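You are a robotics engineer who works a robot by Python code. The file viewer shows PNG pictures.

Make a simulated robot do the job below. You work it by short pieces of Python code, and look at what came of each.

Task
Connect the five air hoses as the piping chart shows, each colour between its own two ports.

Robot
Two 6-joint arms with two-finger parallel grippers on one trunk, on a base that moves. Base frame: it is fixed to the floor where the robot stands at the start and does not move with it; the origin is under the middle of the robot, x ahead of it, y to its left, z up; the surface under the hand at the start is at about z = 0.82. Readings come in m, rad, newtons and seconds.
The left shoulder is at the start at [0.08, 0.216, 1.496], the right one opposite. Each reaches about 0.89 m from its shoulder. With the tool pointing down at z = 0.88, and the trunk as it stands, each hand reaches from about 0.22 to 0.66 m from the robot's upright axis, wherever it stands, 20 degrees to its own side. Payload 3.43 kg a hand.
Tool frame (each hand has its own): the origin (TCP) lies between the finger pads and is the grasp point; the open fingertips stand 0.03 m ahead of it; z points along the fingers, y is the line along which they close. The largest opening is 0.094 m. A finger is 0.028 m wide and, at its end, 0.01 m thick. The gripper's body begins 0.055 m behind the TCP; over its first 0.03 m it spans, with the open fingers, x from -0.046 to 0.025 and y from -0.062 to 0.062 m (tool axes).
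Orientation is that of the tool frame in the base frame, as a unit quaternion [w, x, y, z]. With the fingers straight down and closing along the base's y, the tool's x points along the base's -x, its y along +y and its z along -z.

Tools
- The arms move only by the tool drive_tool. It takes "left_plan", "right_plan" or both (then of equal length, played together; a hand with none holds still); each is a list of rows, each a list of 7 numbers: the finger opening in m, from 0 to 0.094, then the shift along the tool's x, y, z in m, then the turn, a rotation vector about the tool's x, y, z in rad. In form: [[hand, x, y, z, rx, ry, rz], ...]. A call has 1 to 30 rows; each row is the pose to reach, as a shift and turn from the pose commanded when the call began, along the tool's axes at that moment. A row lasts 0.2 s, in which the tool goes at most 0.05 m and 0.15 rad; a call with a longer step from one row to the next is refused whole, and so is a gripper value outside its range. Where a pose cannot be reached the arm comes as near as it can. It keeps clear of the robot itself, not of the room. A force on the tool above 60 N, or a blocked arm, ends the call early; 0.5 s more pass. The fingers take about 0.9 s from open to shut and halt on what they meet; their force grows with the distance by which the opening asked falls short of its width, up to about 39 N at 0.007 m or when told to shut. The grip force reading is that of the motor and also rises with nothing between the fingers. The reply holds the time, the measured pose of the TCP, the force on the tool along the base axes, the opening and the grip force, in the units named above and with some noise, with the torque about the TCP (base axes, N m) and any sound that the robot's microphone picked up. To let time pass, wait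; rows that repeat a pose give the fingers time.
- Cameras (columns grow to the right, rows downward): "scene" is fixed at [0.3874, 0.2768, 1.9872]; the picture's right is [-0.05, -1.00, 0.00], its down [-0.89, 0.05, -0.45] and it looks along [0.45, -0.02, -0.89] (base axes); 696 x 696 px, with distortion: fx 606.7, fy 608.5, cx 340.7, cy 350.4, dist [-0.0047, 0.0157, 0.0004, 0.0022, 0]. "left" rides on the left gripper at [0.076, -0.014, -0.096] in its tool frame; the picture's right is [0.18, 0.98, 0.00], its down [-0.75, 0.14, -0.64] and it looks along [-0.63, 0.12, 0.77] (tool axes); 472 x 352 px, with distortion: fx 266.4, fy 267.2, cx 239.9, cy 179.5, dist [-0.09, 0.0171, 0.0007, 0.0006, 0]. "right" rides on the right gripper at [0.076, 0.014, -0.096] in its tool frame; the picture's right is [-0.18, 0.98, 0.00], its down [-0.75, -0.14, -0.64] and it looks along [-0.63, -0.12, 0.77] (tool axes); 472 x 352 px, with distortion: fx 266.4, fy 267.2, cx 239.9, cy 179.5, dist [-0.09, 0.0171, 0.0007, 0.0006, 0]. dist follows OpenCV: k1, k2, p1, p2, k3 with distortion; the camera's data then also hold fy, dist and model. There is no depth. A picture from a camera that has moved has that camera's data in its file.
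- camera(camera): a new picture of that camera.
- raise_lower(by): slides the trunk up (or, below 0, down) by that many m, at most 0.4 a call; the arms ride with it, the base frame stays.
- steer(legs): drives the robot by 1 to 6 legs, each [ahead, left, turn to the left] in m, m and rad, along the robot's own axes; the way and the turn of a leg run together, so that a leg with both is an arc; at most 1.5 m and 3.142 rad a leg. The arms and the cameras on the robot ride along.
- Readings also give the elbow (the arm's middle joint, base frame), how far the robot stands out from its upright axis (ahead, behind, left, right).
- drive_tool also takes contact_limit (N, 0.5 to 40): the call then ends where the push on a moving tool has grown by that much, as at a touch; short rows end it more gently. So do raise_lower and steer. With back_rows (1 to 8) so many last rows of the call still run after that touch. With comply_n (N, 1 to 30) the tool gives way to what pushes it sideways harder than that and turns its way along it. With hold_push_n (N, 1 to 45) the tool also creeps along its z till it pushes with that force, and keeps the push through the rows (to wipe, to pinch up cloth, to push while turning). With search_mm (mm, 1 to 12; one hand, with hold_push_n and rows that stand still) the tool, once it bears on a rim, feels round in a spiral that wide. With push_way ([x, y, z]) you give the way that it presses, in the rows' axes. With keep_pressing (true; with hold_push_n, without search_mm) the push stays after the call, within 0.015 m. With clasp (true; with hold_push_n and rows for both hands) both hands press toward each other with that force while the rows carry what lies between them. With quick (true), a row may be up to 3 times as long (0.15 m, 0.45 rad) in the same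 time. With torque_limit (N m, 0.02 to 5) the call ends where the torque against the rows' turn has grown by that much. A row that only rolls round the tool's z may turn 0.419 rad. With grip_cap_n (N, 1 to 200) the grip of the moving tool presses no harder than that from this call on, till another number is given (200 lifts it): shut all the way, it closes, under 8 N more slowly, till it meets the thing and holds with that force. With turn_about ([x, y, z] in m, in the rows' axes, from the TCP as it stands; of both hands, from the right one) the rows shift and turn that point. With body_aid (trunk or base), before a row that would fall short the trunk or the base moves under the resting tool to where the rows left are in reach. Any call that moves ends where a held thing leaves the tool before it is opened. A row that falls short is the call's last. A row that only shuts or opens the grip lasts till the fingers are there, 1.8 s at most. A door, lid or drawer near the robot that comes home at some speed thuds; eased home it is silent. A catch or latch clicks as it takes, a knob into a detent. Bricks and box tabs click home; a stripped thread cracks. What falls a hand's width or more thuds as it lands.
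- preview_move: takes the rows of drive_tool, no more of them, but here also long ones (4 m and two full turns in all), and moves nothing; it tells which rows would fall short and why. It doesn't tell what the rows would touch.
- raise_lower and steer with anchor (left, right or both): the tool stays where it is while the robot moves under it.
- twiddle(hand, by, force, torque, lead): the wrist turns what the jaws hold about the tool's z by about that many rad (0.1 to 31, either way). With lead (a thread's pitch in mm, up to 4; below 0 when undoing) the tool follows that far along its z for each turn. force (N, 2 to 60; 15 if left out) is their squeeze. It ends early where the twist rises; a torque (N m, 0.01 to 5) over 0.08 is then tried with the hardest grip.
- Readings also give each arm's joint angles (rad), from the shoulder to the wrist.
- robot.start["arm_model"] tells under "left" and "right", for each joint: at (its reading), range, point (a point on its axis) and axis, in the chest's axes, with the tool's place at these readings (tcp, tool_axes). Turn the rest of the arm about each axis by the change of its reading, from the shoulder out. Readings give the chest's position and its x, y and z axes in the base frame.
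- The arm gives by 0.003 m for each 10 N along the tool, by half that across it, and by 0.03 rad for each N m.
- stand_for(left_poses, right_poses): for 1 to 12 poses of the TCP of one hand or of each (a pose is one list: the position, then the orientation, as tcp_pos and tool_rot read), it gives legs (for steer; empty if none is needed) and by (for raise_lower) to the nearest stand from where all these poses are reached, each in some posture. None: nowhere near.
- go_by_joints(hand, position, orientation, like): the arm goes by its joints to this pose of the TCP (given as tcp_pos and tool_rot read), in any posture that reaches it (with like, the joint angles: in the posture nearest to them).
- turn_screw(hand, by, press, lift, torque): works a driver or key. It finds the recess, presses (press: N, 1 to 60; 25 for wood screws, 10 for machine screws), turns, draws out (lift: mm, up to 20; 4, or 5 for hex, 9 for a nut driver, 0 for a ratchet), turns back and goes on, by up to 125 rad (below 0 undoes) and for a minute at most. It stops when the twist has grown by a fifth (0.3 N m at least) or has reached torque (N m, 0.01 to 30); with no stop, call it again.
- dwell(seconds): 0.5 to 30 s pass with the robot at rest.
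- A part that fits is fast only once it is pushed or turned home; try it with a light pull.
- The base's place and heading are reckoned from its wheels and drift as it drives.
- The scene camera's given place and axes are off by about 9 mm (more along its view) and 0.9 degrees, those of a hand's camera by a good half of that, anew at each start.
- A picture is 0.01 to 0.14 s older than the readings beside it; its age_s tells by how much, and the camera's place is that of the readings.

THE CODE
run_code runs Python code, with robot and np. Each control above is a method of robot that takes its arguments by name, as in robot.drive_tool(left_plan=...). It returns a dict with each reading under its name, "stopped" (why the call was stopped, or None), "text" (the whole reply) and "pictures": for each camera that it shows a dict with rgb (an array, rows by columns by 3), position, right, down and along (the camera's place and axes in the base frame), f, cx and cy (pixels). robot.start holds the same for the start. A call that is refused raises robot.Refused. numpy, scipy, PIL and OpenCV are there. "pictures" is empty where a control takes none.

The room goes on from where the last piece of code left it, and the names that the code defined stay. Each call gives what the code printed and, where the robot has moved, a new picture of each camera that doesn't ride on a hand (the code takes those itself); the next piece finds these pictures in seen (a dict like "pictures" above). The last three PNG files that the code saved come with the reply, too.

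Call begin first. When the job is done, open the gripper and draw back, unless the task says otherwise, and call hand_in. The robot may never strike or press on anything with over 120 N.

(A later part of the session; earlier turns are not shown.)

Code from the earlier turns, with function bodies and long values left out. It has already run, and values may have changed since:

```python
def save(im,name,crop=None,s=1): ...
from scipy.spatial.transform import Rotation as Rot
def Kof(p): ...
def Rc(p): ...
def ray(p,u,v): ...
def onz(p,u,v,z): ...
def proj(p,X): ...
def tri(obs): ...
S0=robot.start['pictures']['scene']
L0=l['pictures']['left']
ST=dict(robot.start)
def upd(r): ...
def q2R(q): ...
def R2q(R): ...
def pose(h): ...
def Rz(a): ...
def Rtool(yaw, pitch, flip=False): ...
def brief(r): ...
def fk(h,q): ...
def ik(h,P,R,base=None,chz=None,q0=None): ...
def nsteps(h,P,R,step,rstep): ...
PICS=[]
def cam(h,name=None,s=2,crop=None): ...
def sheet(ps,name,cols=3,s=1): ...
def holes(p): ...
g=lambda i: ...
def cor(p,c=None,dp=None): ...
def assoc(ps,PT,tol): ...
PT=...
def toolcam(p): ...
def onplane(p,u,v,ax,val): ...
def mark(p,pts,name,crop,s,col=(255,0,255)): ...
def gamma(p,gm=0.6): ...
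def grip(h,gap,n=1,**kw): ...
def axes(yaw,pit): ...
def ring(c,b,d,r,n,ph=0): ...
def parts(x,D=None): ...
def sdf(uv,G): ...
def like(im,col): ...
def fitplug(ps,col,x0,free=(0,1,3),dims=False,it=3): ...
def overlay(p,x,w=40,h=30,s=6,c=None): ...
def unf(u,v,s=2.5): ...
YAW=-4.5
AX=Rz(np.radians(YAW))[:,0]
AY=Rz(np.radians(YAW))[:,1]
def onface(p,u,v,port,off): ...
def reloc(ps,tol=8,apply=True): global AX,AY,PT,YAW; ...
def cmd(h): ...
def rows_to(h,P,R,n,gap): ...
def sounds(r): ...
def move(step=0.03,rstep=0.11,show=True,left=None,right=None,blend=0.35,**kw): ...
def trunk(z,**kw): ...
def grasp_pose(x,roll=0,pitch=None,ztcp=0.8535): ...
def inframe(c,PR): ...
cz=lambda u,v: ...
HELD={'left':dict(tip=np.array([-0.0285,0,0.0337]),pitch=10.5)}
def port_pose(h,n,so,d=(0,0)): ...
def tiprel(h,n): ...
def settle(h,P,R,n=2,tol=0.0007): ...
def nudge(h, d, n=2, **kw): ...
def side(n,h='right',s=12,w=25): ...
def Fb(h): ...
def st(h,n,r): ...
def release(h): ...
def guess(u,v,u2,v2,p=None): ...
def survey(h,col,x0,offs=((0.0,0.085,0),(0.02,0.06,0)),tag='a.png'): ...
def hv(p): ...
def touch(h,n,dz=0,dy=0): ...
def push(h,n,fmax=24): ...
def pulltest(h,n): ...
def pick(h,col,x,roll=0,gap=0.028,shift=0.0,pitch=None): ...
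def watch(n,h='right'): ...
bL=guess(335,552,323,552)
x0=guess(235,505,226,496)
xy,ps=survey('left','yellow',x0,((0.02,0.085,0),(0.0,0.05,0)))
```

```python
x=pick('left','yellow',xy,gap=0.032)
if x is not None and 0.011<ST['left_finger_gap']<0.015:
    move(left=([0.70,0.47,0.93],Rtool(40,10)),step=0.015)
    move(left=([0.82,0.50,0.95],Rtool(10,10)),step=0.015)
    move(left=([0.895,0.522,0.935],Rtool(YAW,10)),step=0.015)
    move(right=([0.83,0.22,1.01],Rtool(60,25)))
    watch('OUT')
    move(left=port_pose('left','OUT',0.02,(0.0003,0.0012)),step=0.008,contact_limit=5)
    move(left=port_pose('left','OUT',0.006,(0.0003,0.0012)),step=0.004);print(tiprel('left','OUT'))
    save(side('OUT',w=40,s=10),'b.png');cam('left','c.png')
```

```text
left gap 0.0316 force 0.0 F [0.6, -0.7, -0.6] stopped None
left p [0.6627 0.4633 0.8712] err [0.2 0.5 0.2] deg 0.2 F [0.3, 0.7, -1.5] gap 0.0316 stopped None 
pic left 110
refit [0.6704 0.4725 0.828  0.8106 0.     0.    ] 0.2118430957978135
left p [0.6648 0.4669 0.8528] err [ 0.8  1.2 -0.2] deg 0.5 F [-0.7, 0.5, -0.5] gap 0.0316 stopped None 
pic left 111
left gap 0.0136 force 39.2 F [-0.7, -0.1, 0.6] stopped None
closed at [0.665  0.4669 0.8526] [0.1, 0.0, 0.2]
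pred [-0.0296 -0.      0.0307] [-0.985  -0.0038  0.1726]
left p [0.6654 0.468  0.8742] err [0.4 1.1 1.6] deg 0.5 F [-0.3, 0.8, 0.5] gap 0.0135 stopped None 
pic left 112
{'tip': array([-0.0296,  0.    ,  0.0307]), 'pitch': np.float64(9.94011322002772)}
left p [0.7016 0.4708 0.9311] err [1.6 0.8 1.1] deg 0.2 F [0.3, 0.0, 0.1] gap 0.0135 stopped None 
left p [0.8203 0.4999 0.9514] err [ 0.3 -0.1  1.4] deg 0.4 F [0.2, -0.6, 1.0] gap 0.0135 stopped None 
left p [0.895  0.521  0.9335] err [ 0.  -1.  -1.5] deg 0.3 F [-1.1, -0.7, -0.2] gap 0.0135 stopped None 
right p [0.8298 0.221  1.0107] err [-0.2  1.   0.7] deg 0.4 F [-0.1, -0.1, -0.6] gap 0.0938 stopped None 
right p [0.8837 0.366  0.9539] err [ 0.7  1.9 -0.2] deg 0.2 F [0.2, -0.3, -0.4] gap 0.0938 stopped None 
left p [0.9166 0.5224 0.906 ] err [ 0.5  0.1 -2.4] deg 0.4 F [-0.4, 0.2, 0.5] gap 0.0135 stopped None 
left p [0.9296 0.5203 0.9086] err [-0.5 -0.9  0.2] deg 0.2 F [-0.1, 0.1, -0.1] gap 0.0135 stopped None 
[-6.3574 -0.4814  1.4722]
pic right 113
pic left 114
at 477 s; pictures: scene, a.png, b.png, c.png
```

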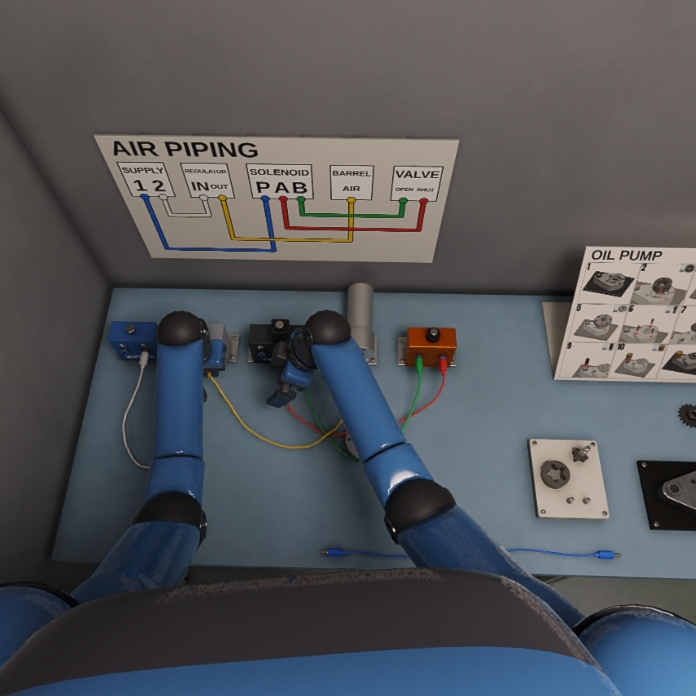

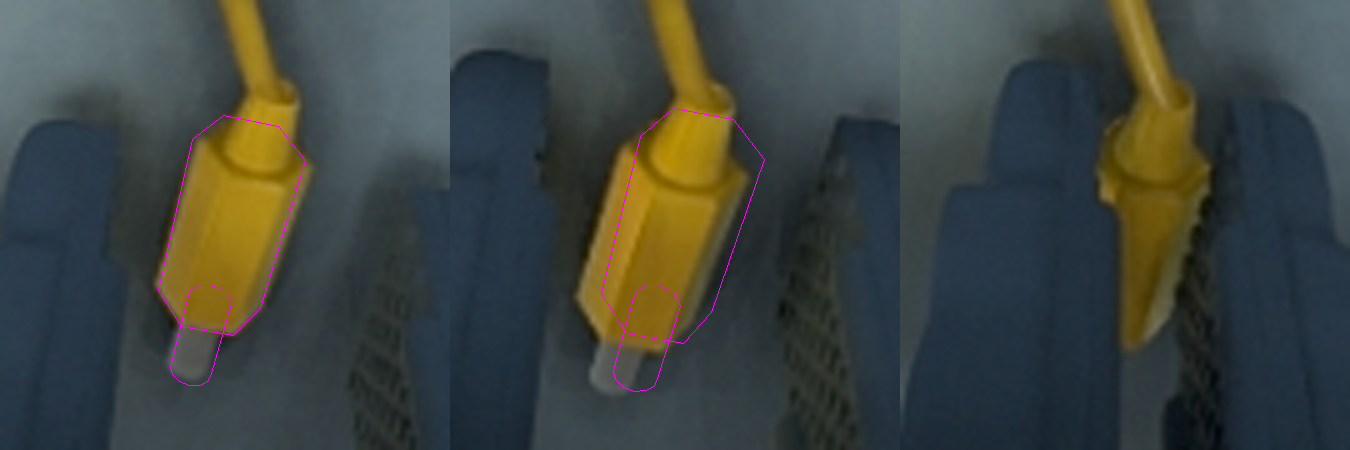

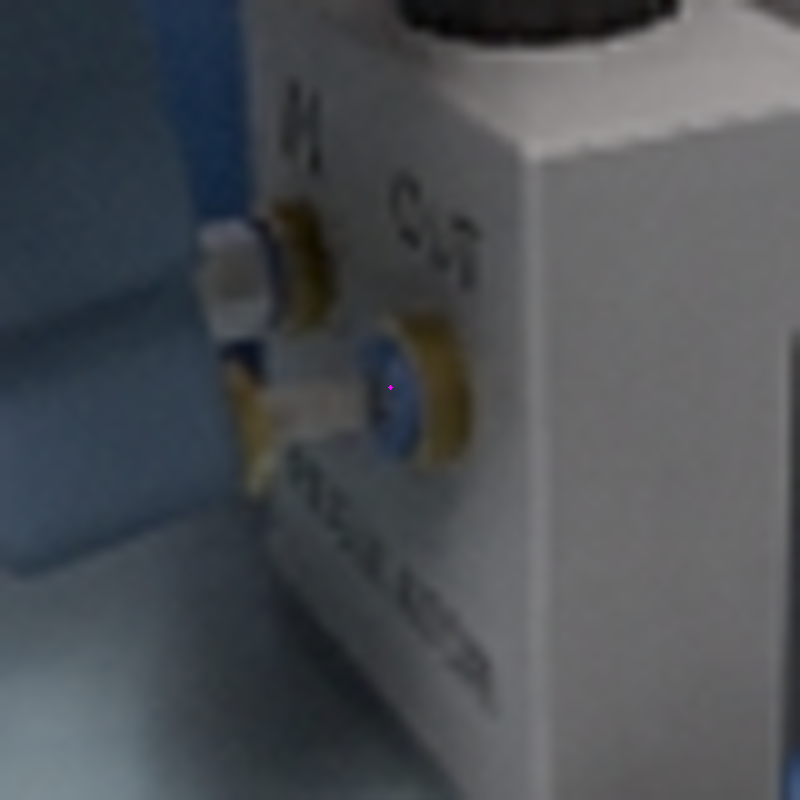

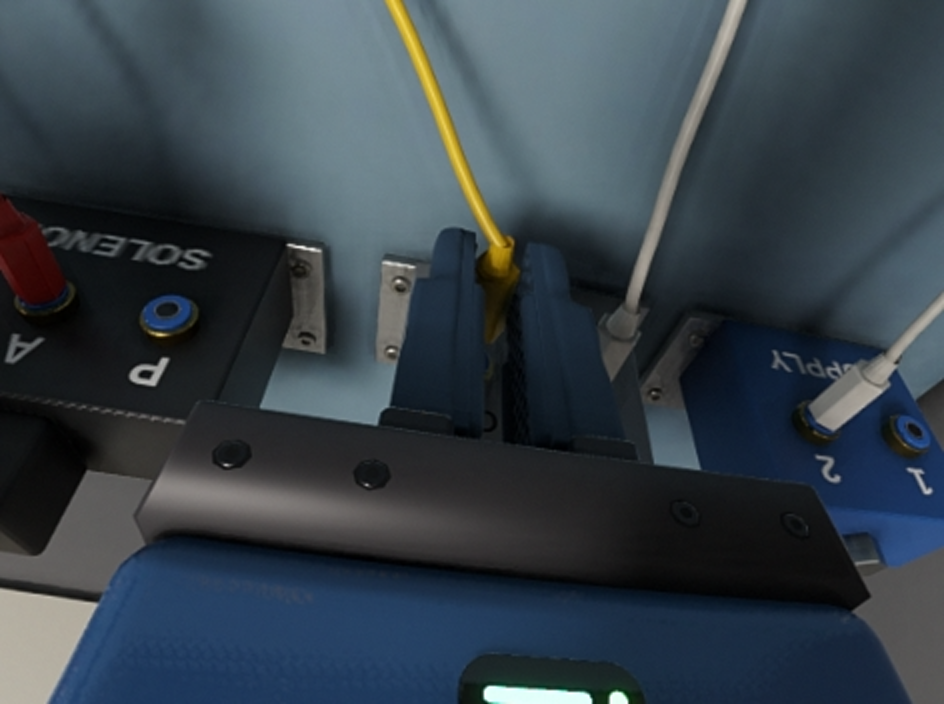

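```python
d=touch('left','OUT',dz=0,dy=0.0003)
if push('left','OUT'): print('holds',pulltest('left','OUT'))
save(side('OUT',w=40,s=10),'b.png')
```

```text
[-3.2 -0.   1.2] [-0.2 -0.9  0.3] [-0.02, 0.03, -0.04] 0.0135  
[-3.3 -0.4  1. ] [ 0.4 -0.9  1.3] [-0.07, -0.02, -0.02] 0.0135 stopped in row 3 (left hand): the force on the tool changed by as much as was asked; the commanded pose now lies on the row's line, as far along as the tool got 
[-2.8 -0.4  1.1] [-1.2 -2.1 -0.2] [-0.08, -0.01, -0.06] 0.0135  
[-1.7 -0.7  1.3] [-4.3 -1.1  1.3] [-0.01, 0.03, -0.04] 0.0135  
[-0.4  0.2  1.6] [-5.9 -1.9  2.7] [-0.05, 0.09, -0.11] 0.0135  
[3.6 0.1 0.5] [-3.8 -1.5  1. ] [-0.02, 0.11, -0.03] 0.0135  
[ 3.  -2.4  0.5] [-7.3 -0.2  1.9] [-0.07, 0.18, -0.06] 0.0135  
[ 3.7 -0.9  1.3] [-11.2  -0.6   1.8] [-0.03, 0.17, 0.01] 0.0135  
[ 4.2 -0.9  1.4] [-13.4  -0.6   2.6] [-0.02, 0.25, -0.05] 0.0135  
[ 6.1 -0.5  1.3] [-16.3  -0.2   3.1] [-0.03, 0.28, -0.02] 0.0135  
[ 8.5 -0.4  0.7] [-14.2  -0.5   2.8] [0.0, 0.22, -0.02] 0.0135  ['heard: snap']
[ 8.5 -0.4  0.7] [-14.8  -1.5   2.4] [0.02, 0.21, -0.03] 0.0135  
pull: [ 8.5 -0.5  0.8] [ 6.6 -0.5 -2.7] [-0.04, -0.02, -0.04] 0.0135  
[ 8.5 -0.4  0.8] [-1.5 -0.3 -1.8] [0.0, 0.06, -0.02] 0.0135  
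holds True
pic right 115
at 489 s; pictures: scene, b.png
```

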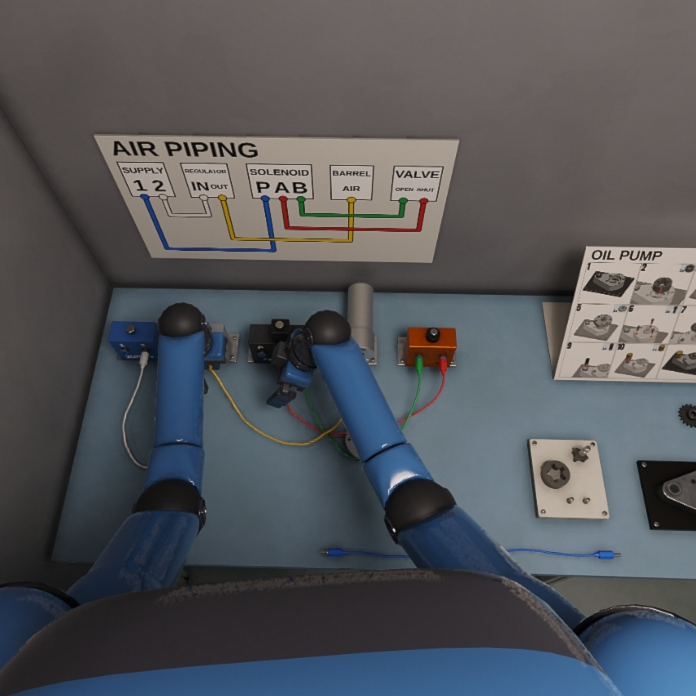

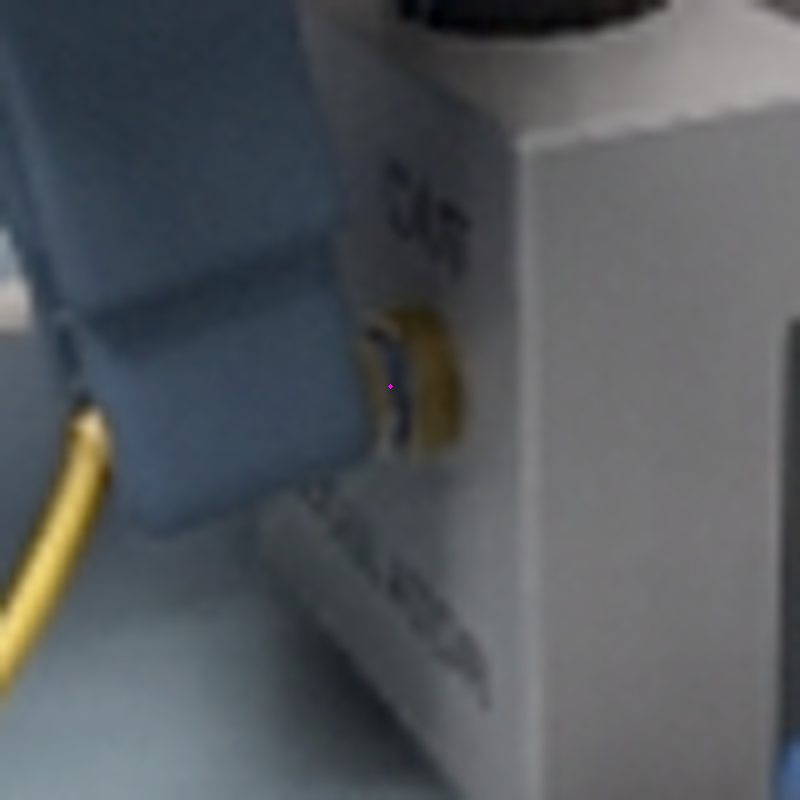

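```python
release('left');save(side('OUT',w=50,s=6),'b.png')
grip('left',0.094)
move(right=([0.82,0.20,1.02],Rtool(40,20)))
move(right=([0.78,-0.02,1.03],Rtool(YAW,18)))
L0['hand']='left';c=cor(L0)
print('wall',[onz(c,u/2,v/2,0.0) for u,v in[(722,5),(662,125),(625,190)]],onz(S0,148,690,0),onz(S0,162,600,0))
print('bench left edge',[onz(cor(PICS[37]),u,v,0.821) for u,v in[(440,405-352),(365,475-352)]])
trunk(1.495)
move(left=([0.72,0.42,0.99],Rtool(40,10)))
move(left=([0.62,0.32,0.96],Rtool(80,10)))
xb,ps=survey('left','blue',bL,((0.02,0.08,0),(0.0,0.05,0)))
```

```text
left gap 0.0264 force 0.1 F [0.2, -0.1, 0.3] stopped None
left p [0.9062 0.5212 0.9786] err [-1.4 -1.4 -1.4] deg 0.1 F [0.2, -0.4, -0.7] gap 0.0264 stopped None 
pic right 116
left gap 0.0938 force 0.1 F [0.4, 0.5, 0.3] stopped None
right p [0.8186 0.1987 1.0215] err [-1.4 -1.3  1.5] deg 0.3 F [-0.6, -0.3, 0.3] gap 0.0938 stopped None 
right p [ 0.7774 -0.0183  1.0313] err [-2.6  1.7  1.3] deg 0.3 F [0.2, 0.2, -0.2] gap 0.0938 stopped None 
wall [array([0.3827, 0.8369, 0.    ]), array([0.6082, 0.8114, 0.    ]), array([0.7546, 0.786 , 0.    ])] [0.3303 0.8341 0.    ] [ 0.5672  0.8126 -0.    ]
bench left edge [array([0.8679, 0.8007, 0.821 ]), array([0.9527, 0.7807, 0.821 ])]
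chest [0.2905, 0.3017, 1.4938] None
left p [0.7207 0.4208 0.9897] err [ 0.7  0.8 -0.3] deg 0.4 F [-0.5, -0.4, 0.2] gap 0.0938 stopped None 
left p [0.6212 0.3196 0.9609] err [ 1.2 -0.4  0.9] deg 0.4 F [0.1, 0.3, -0.7] gap 0.0938 stopped None 
left p [0.5748 0.2596 0.9346] err [-0.1  1.   1.1] deg 0.3 F [0.4, -0.1, -0.7] gap 0.0938 stopped None 
pic left 117
[0.5734 0.2841 0.828  1.5546 0.     0.    ] 0.267
left p [0.5743 0.276  0.9046] err [1.  0.8 1.1] deg 0.2 F [-0.3, -0.5, 0.6] gap 0.0938 stopped None 
pic left 118
[0.5747 0.2838 0.828  1.5288 0.     0.    ] 0.239
free [0.5727 0.2973 0.8073 1.5178 0.0957 0.    ] 0.187
at 505 s; pictures: scene, b.png, a.png
```

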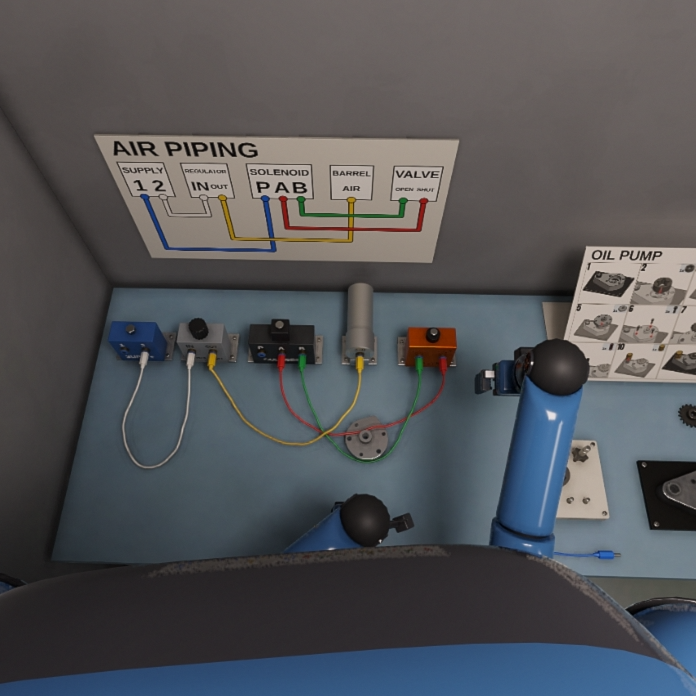

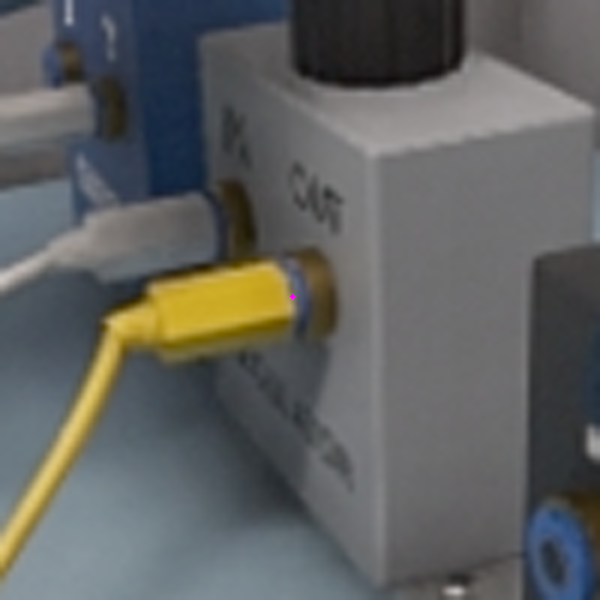

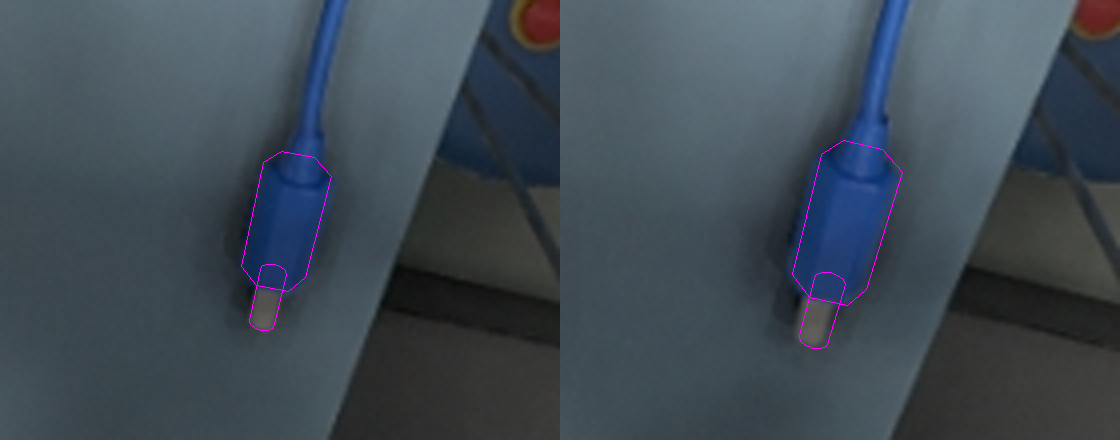

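```python
_like=like
def like(im,col):
    if col=='blue':
        f=im.astype(float)+3;return np.clip(((f[...,2]-f[...,1])/(f[...,2]+f[...,1])-0.1)/0.18,0,1)
    return _like(im,col)
xb,e,_=fitplug(ps[-1:],'blue',xb);print(xb,e)
x=pick('left','blue',xb,gap=0.032)
if x is not None and 0.011<ST['left_finger_gap']<0.015:
    move(left=([0.63,0.36,0.885],Rtool(75,10)),step=0.012)
    move(left=([0.68,0.56,0.90],Rtool(75,10)),step=0.015)
    cam('left','b.png')
```

```text
[0.5756 0.2839 0.828  1.5173 0.     0.    ] 0.142820918906553
left gap 0.0321 force 0.0 F [0.0, -0.8, 0.0] stopped None
left p [0.574  0.2715 0.8704] err [-0.9  0.4 -0.6] deg 0.1 F [-0.2, 0.7, -0.2] gap 0.0321 stopped None 
pic left 119
refit [0.5742 0.2844 0.828  1.5071 0.     0.    ] 0.1715784703194705
left p [0.5733 0.2755 0.8517] err [-0.3  0.5 -1.3] deg 0.1 F [-0.4, -0.7, 1.2] gap 0.0321 stopped None 
pic left 120
left gap 0.0135 force 39.1 F [0.7, -0.5, 0.2] stopped None
closed at [0.574  0.275  0.8516] [0.2, -0.3, 0.6]
pred [-0.0312  0.0004  0.03  ] [-0.9846 -0.0012  0.1748]
left p [0.5747 0.2749 0.8712] err [ 0.7 -0.1 -0.4] deg 0.1 F [-0.3, 0.3, -0.3] gap 0.0135 stopped None 
pic left 121
{'tip': array([-0.0312,  0.    ,  0.03  ]), 'pitch': np.float64(10.066227914741951)}
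left p [0.629  0.3599 0.8848] err [-1.  -0.1 -0.2] deg 0.3 F [0.4, 0.1, -0.9] gap 0.0135 stopped None 
left p [0.6811 0.5605 0.9   ] err [1.1 0.5 0. ] deg 0.3 F [0.9, 0.2, -0.8] gap 0.0135 stopped None 
pic left 122
at 518 s; pictures: scene, a.png, b.png
```

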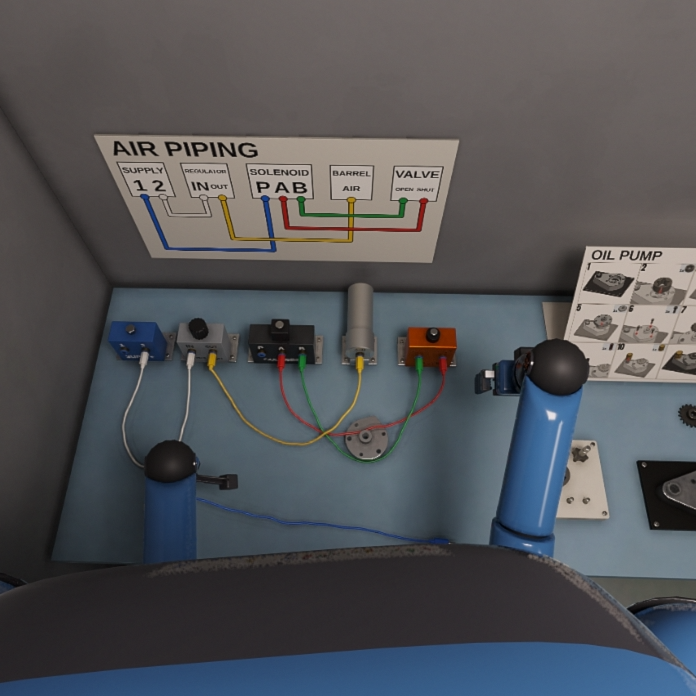

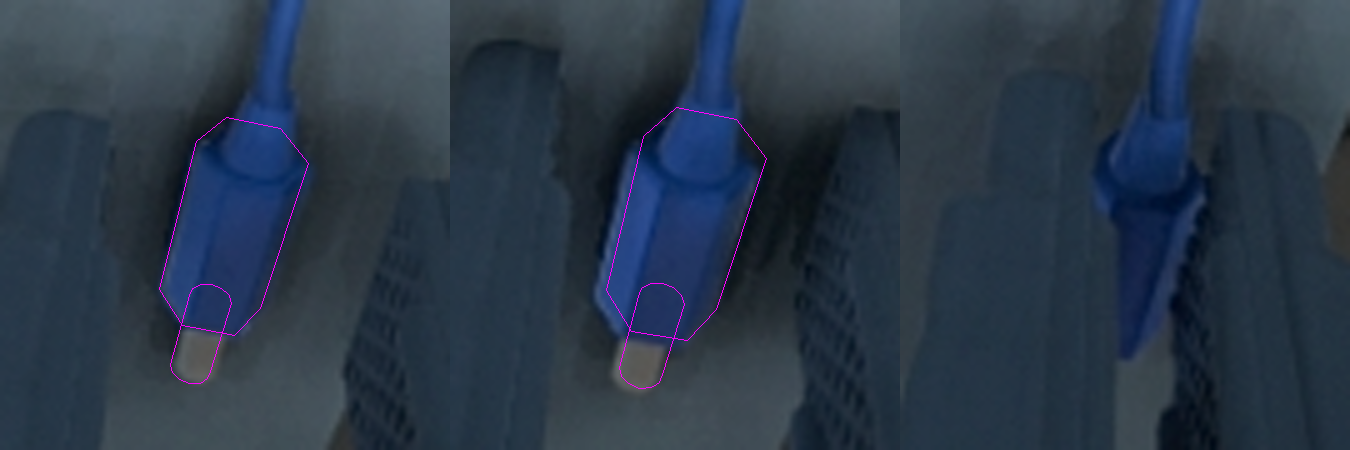

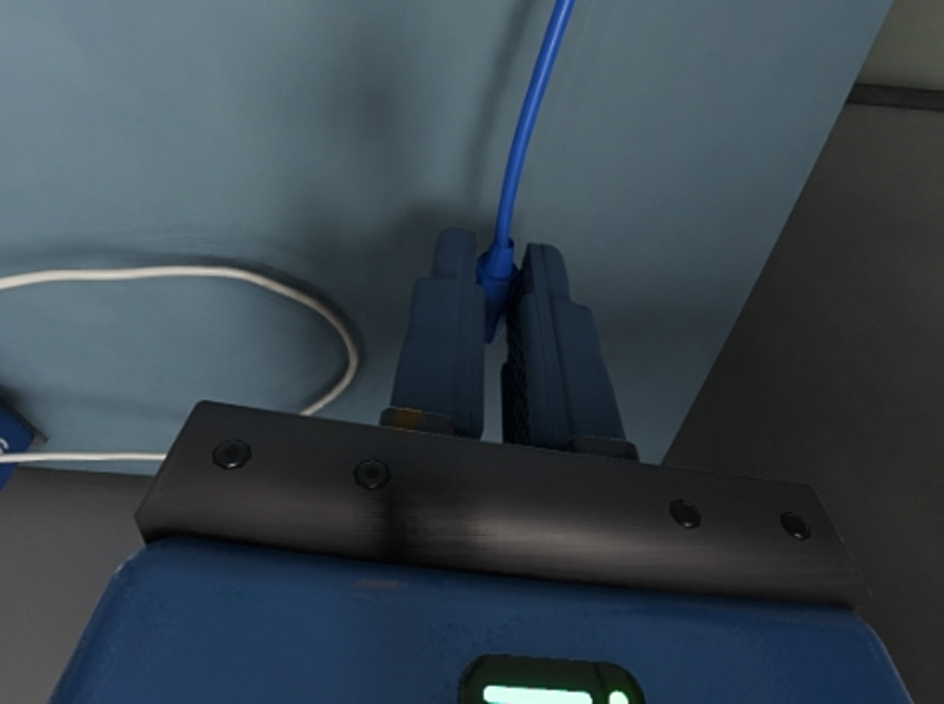

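```python
move(left=([0.72,0.62,0.99],Rtool(55,10)),step=0.015)
trunk(1.436);print(pose('left')[0],pose('right')[0])
HELD['left']['roll']=8
P,R=port_pose('left','1',0.06,(0,0.035));print(P,R[:,2],ik('left',*port_pose('left','1',-0.012)))
move(left=([0.80,0.67,0.955],Rot.from_rotvec(AX*np.radians(5)).as_matrix()@Rtool(20,10)),step=0.015)
move(left=(P,R),step=0.012)
p=cam('left','c.png')
```

```text
left p [0.7196 0.6181 0.9897] err [-0.4 -1.9 -0.3] deg 0.3 F [-0.3, -0.2, -0.7] gap 0.0135 stopped None 
chest [0.2896, 0.3018, 1.4374] None
[0.7213 0.6186 0.9326] [ 0.7803 -0.0198  1.0339]
[0.8869 0.7033 0.9423] [ 0.185   0.1229 -0.975 ] (array([ 0.3941,  0.6166,  0.    ,  0.8932, -0.0645, -1.2951, -0.3833]), np.float64(1.404201814564543e-13), array([0.6203, 0.5786, 1.1634]))
left p [0.8    0.6694 0.9532] err [ 0.  -0.6 -1.8] deg 0.3 F [0.6, -0.9, 0.0] gap 0.0135 stopped None 
left p [0.8861 0.7022 0.9436] err [-0.8 -1.1  1.3] deg 0.1 F [-0.2, -0.2, -0.6] gap 0.0135 stopped None 
pic left 123
at 525 s; pictures: scene, c.png
```

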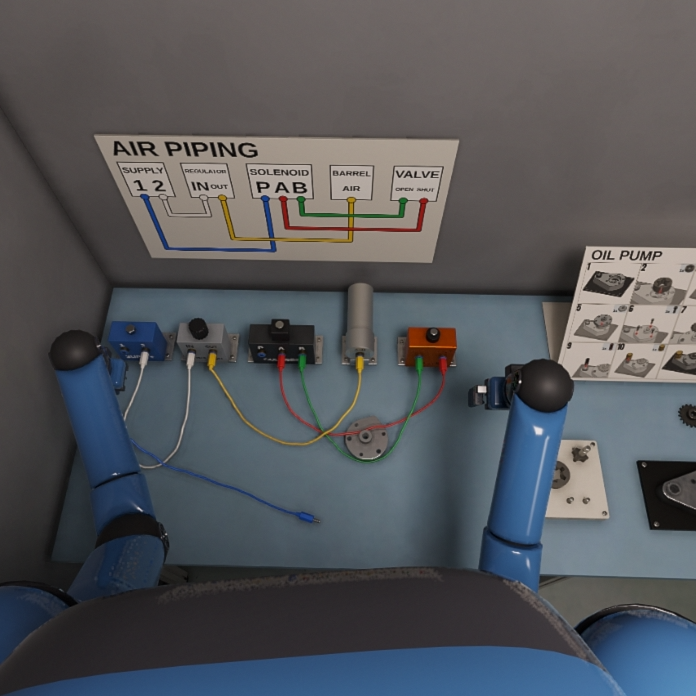

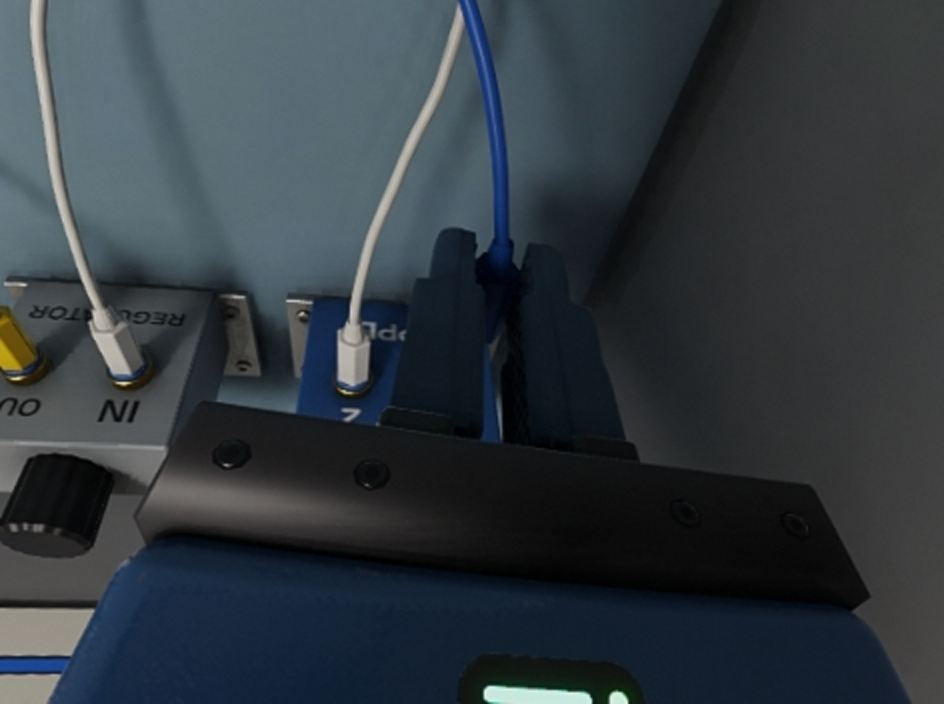

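```python
print(PT['1'],PT['2']+0.042*AY)
PT['1']=np.r_[(PT['2']+0.042*AY)[:2],0.8825]
move(right=([0.83,0.22,1.01],Rtool(60,25)))
move(right=([0.885,0.44,0.965],Rtool(78,25)))
move(left=port_pose('left','1',0.022,(0.0004,0.0012)),step=0.008,contact_limit=5)
move(left=port_pose('left','1',0.007,(0.0004,0.0012)),step=0.004);print(tiprel('left','1'))
save(side('1',w=30,s=13),'b.png');cam('left','c.png')
```

```text
[0.9828 0.6991 0.8834] [0.9841 0.6989 0.8824]
right p [0.8286 0.2209 1.0104] err [-1.4  0.9  0.4] deg 0.2 F [-0.4, -0.5, -0.4] gap 0.0938 stopped None 
right p [0.8856 0.4408 0.9662] err [0.6 0.8 1.2] deg 0.4 F [0.3, 0.1, 0.4] gap 0.0938 stopped None 
left p [0.9256 0.7009 0.907 ] err [-0.5  0.4 -0.6] deg 0.2 F [0.2, -0.9, -0.4] gap 0.0135 stopped None 
left p [0.9405 0.6999 0.908 ] err [-0.5  0.5  0.4] deg 0.2 F [-0.2, -0.6, -0.8] gap 0.0135 stopped None 
[-7.6037  0.8695  1.5446]
pic right 124
pic left 125
at 534 s; pictures: scene, b.png, c.png
```

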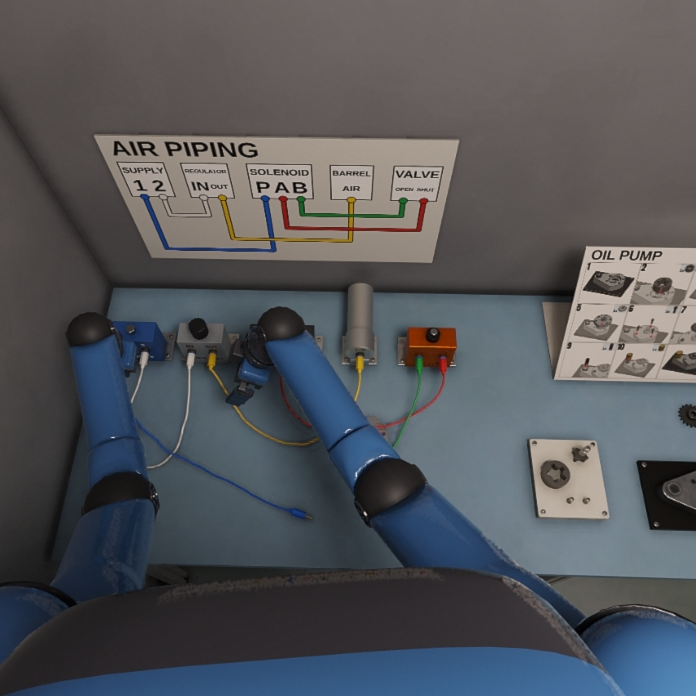

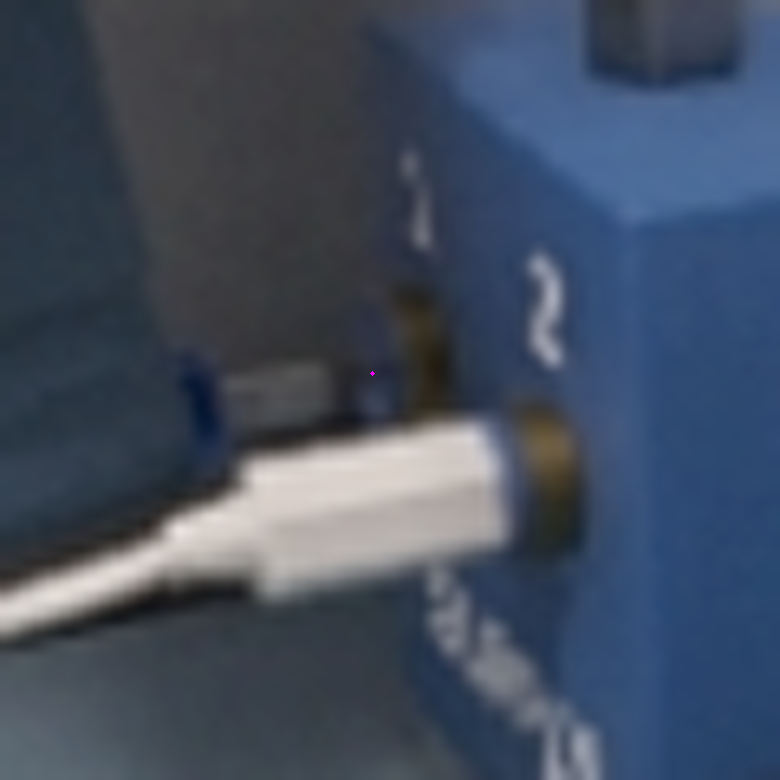

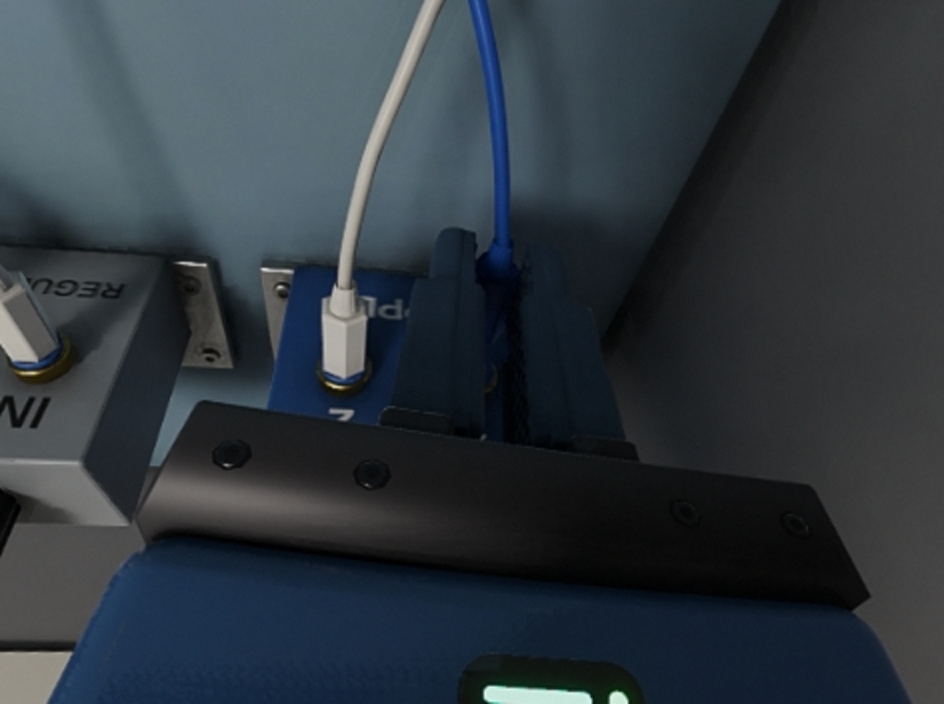

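```python
HELD['left']['tip']=HELD['left']['tip']+0.002*np.array([-0.985,0,0.175])
d=touch('left','1',dz=0.0013,dy=0)
if push('left','1'): print('holds',pulltest('left','1'))
save(side('1',w=30,s=13),'b.png')
```

```text
[-2.9 -0.   1.9] [-0.6  0.2  0.4] [0.01, 0.01, 0.0] 0.0135  
[2.7 2.1 1.4] [-1.3  2.9 -3.3] [0.08, 0.03, 0.1] 0.0135 stopped in row 10 (left hand): the force on the tool changed by as much as was asked; the commanded pose now lies on the row's line, as far along as the tool got 
[2.9 2.  1.5] [-4.4  1.8 -0.8] [0.04, 0.13, 0.05] 0.0135  
[3.2 1.1 1.1] [-6.5  2.  -1. ] [0.06, 0.17, 0.09] 0.0135  
[8.1 1.9 1.5] [-5.6  1.8  0.3] [0.03, 0.19, 0.06] 0.0135  
[8.5 1.9 1.6] [-8.1  2.9 -1.2] [0.09, 0.22, 0.11] 0.0135  
[7.7 1.5 1.7] [-10.9   0.1   0. ] [0.07, 0.34, 0.08] 0.0135  
[8.  1.5 1.7] [-13.8  -0.8   0.1] [0.01, 0.35, 0.05] 0.0135  
[8.2 1.5 1.4] [-16.9  -0.7   3.4] [0.02, 0.29, 0.02] 0.0135  
[14.1  1.4  2. ] [-13.3   1.9   0.3] [0.02, 0.32, 0.07] 0.0135  ['heard: snap']
[14.1  1.6  2. ] [-14.5  -0.1   0.7] [0.04, 0.29, 0.02] 0.0135  
pull: [12.2  2.2  1.9] [ 4.8  0.8 -3.5] [0.05, -0.01, 0.04] 0.0135  
[12.3  2.2  1.9] [ 0.3  1.2 -3.8] [0.05, 0.07, 0.05] 0.0135  
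holds False
pic right 126
at 546 s; pictures: scene, b.png
```

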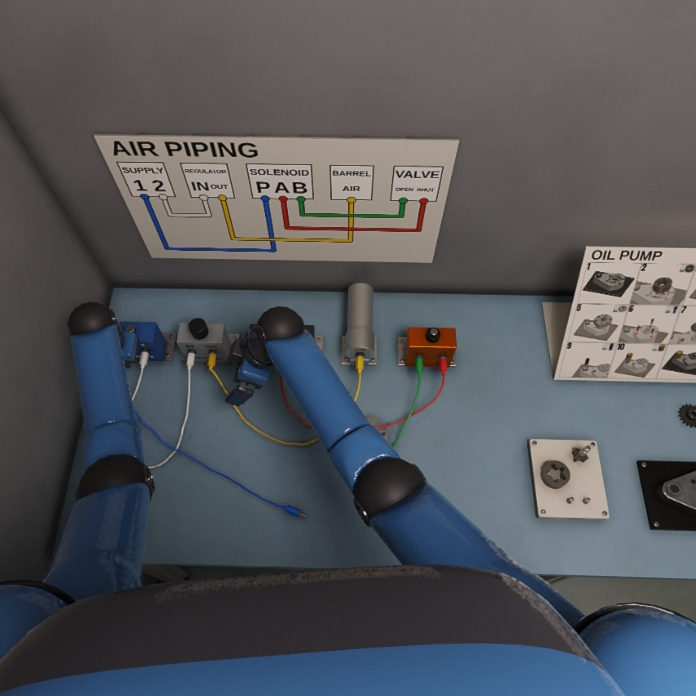

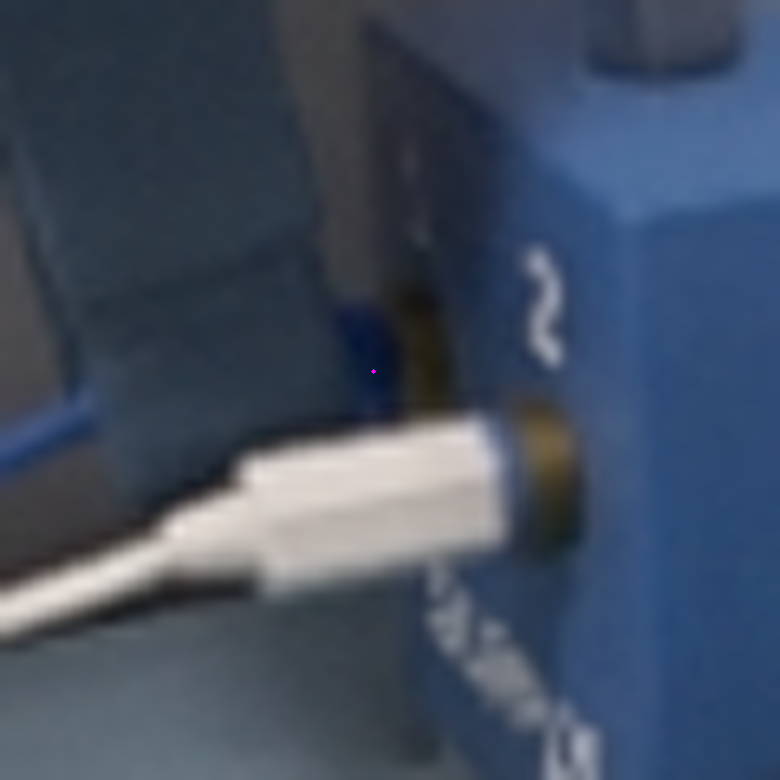

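```python
ims=[side('1',w=20,s=11)]
for i in range(10):
    r=nudge('left',(0.002,0,0));st('left','1',r)
    if Fb('left')[0]<-15: break
ims.append(side('1',w=20,s=11))
for i in range(16):
    F=Fb('left')[0];r=nudge('left',(-0.003 if F<-8 else -0.0015,0,0));st('left','1',r)
    if Fb('left')[0]>6 or tiprel('left','1')[0]<9: break
ims.append(side('1',w=20,s=11))
r=nudge('left',(0.0006*max(Fb('left')[0],0),0,0));st('left','1',r)
sheet(ims,'b.png',3)
```

```text
pic right 127
[12.3  2.3  2. ] [-3.2  0.8 -1.7] [0.01, 0.07, 0.05] 0.0135  
[12.2  2.3  1.8] [-8.4  0.4 -0.6] [0.01, 0.18, 0.02] 0.0135  
[12.3  2.3  1.9] [-10.7  -0.6   0. ] [0.02, 0.2, 0.05] 0.0135  
[12.3  2.3  1.9] [-13.8  -1.5   2.2] [0.03, 0.19, 0.02] 0.0135  
[13.7  1.7  1.9] [-18.4  -0.8   0.7] [0.0, 0.29, 0.1] 0.0135  
pic right 128
[13.6  2.   1.9] [-14.6   0.7   0.6] [0.0, 0.27, 0.06] 0.0135  
[13.6  1.8  1.9] [-8.5  1.6  0.3] [0.07, 0.22, 0.05] 0.0135  
[13.6  1.8  1.9] [-5.   2.4 -1.4] [0.03, 0.19, 0.1] 0.0135  
[13.8  1.9  2. ] [-0.7  1.4 -2.5] [0.04, 0.12, 0.05] 0.0135  
[13.7  1.8  1.9] [ 1.6  1.  -1.4] [0.08, 0.06, 0.09] 0.0135  
[13.4  0.7  1.5] [ 4.9  2.1 -1.3] [0.08, -0.11, 0.09] 0.0135  
[13.4  0.6  1.4] [ 8.5  1.2 -3. ] [-0.01, -0.12, 0.01] 0.0135  
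pic right 129
[13.4  0.6  1.4] [ 0.5 -1.6 -1.4] [-0.06, -0.02, -0.03] 0.0135
at 554 s; pictures: scene, b.png
```

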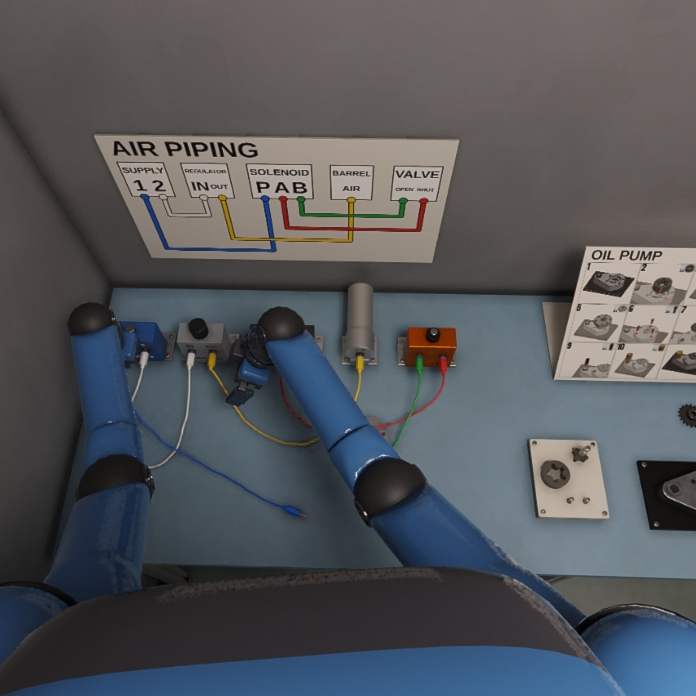

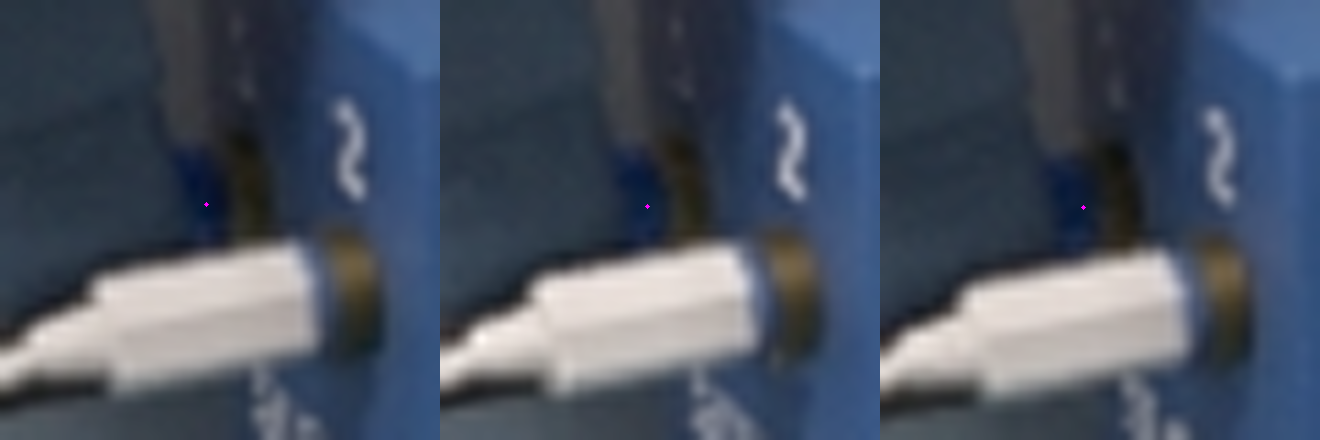

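```python
release('left');save(side('1',w=40,s=8),'b.png')
move(right=([0.82,0.20,1.02],Rtool(40,20)))
move(right=([0.78,-0.02,1.02],Rtool(YAW,18)))
move(left=([0.80,0.58,0.99],Rtool(-20,12)))
grip('left',0.094)
x0=guess(292,511,305,516);print(x0)
P,R=grasp_pose(x0)
for chz in(1.436,1.495): print(ik('left',P,R,chz=chz),ik('left',P+[0,0,.08],R,chz=chz))
```

```text
left gap 0.0263 force 0.0 F [0.7, 0.3, 0.4] stopped None
left p [0.9208 0.7009 0.9779] err [-0.  -2.1 -0.9] deg 0.0 F [0.1, 0.0, -0.9] gap 0.0263 stopped None 
pic right 130
right p [0.8207 0.1996 1.0199] err [ 0.7 -0.4 -0.1] deg 0.6 F [0.8, 0.0, 0.1] gap 0.0938 stopped None 
right p [ 0.7798 -0.0194  1.0183] err [-0.2  0.6 -1.7] deg 0.4 F [-0.1, -0.2, 0.1] gap 0.0938 stopped None 
left p [0.7995 0.5798 0.9908] err [-0.5 -0.2  0.8] deg 0.4 F [0.0, -0.1, -0.4] gap 0.0263 stopped None 
left gap 0.094 force 0.0 F [-0.3, -0.2, 0.1] stopped None
[ 0.6546  0.3647  0.828  -1.9811  0.      0.    ]
(array([-0.2555, -0.1578,  0.    ,  1.7911,  0.1749, -1.6434, -1.6227]), np.float64(1.3058210301075968e-13), array([0.3722, 0.514 , 1.0724])) (array([-0.2555, -0.1417,  0.    ,  2.0274,  0.1839, -1.8918, -1.5769]), np.float64(4.2249766667113075e-12), array([0.3777, 0.512 , 1.0722]))
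(array([-0.2556, -0.1341,  0.    ,  1.5817,  0.1755, -1.4606, -1.655 ]), np.float64(7.417604186138985e-12), array([0.3803, 0.511 , 1.1311])) (array([-0.2555, -0.159 ,  0.    ,  1.8579,  0.1761, -1.708 , -1.6112]), np.float64(7.95798420421581e-13), array([0.3718, 0.5141, 1.1315]))
at 564 s; pictures: scene, b.png
```

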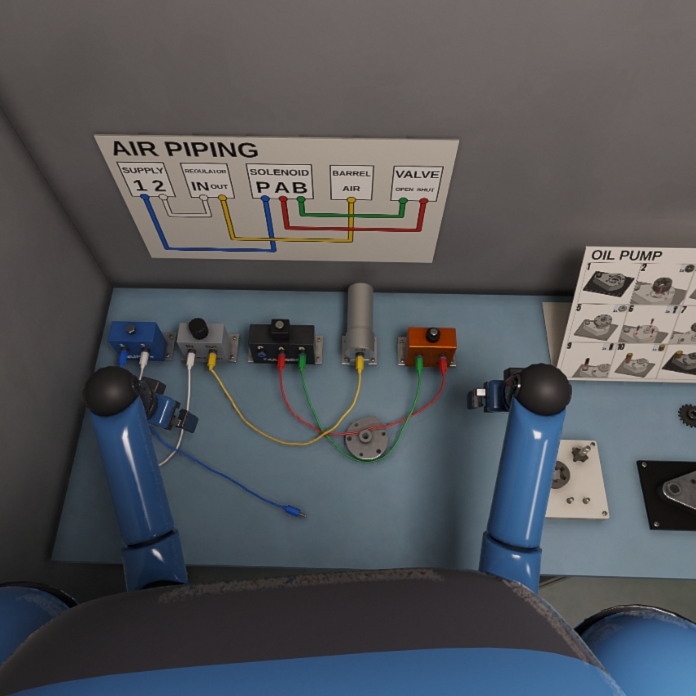

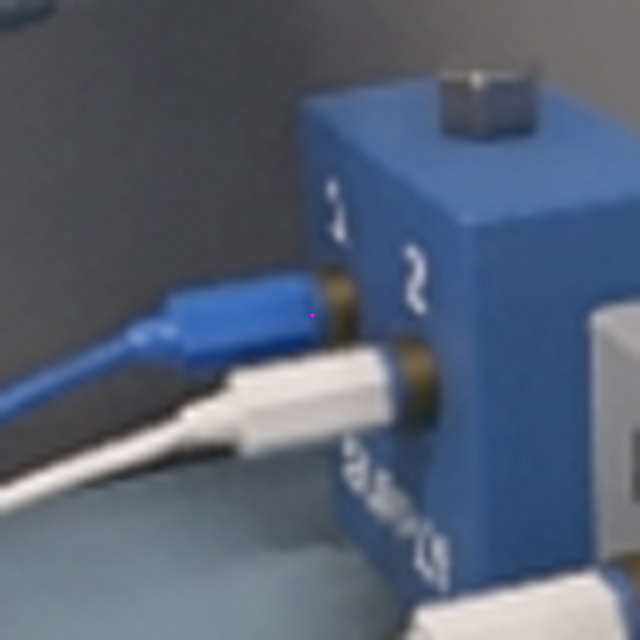

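```python
move(left=([0.70,0.44,0.96],Rtool(-80,10)))
xb,ps=survey('left','blue',x0,((0.02,0.08,0),(0.0,0.05,0)))
```

```text
left p [0.6982 0.4414 0.9608] err [-1.8  1.4  0.8] deg 0.4 F [0.0, -0.2, 0.3] gap 0.094 stopped None 
left p [0.6664 0.3892 0.9347] err [ 0.3 -2.   1.2] deg 0.1 F [0.1, -0.5, 0.3] gap 0.094 stopped None 
pic left 131
[ 0.6573  0.3635  0.828  -2.0009  0.      0.    ] 0.143
left p [0.6613 0.371  0.9051] err [ 0.3 -0.6  1.6] deg 0.4 F [0.5, 0.2, -0.3] gap 0.094 stopped None 
pic left 132
[ 0.6562  0.3633  0.828  -2.0017  0.      0.    ] 0.208
free [ 0.6575  0.368   0.8358 -1.9894 -0.1311  0.    ] 0.2
at 569 s; pictures: scene, a.png
```

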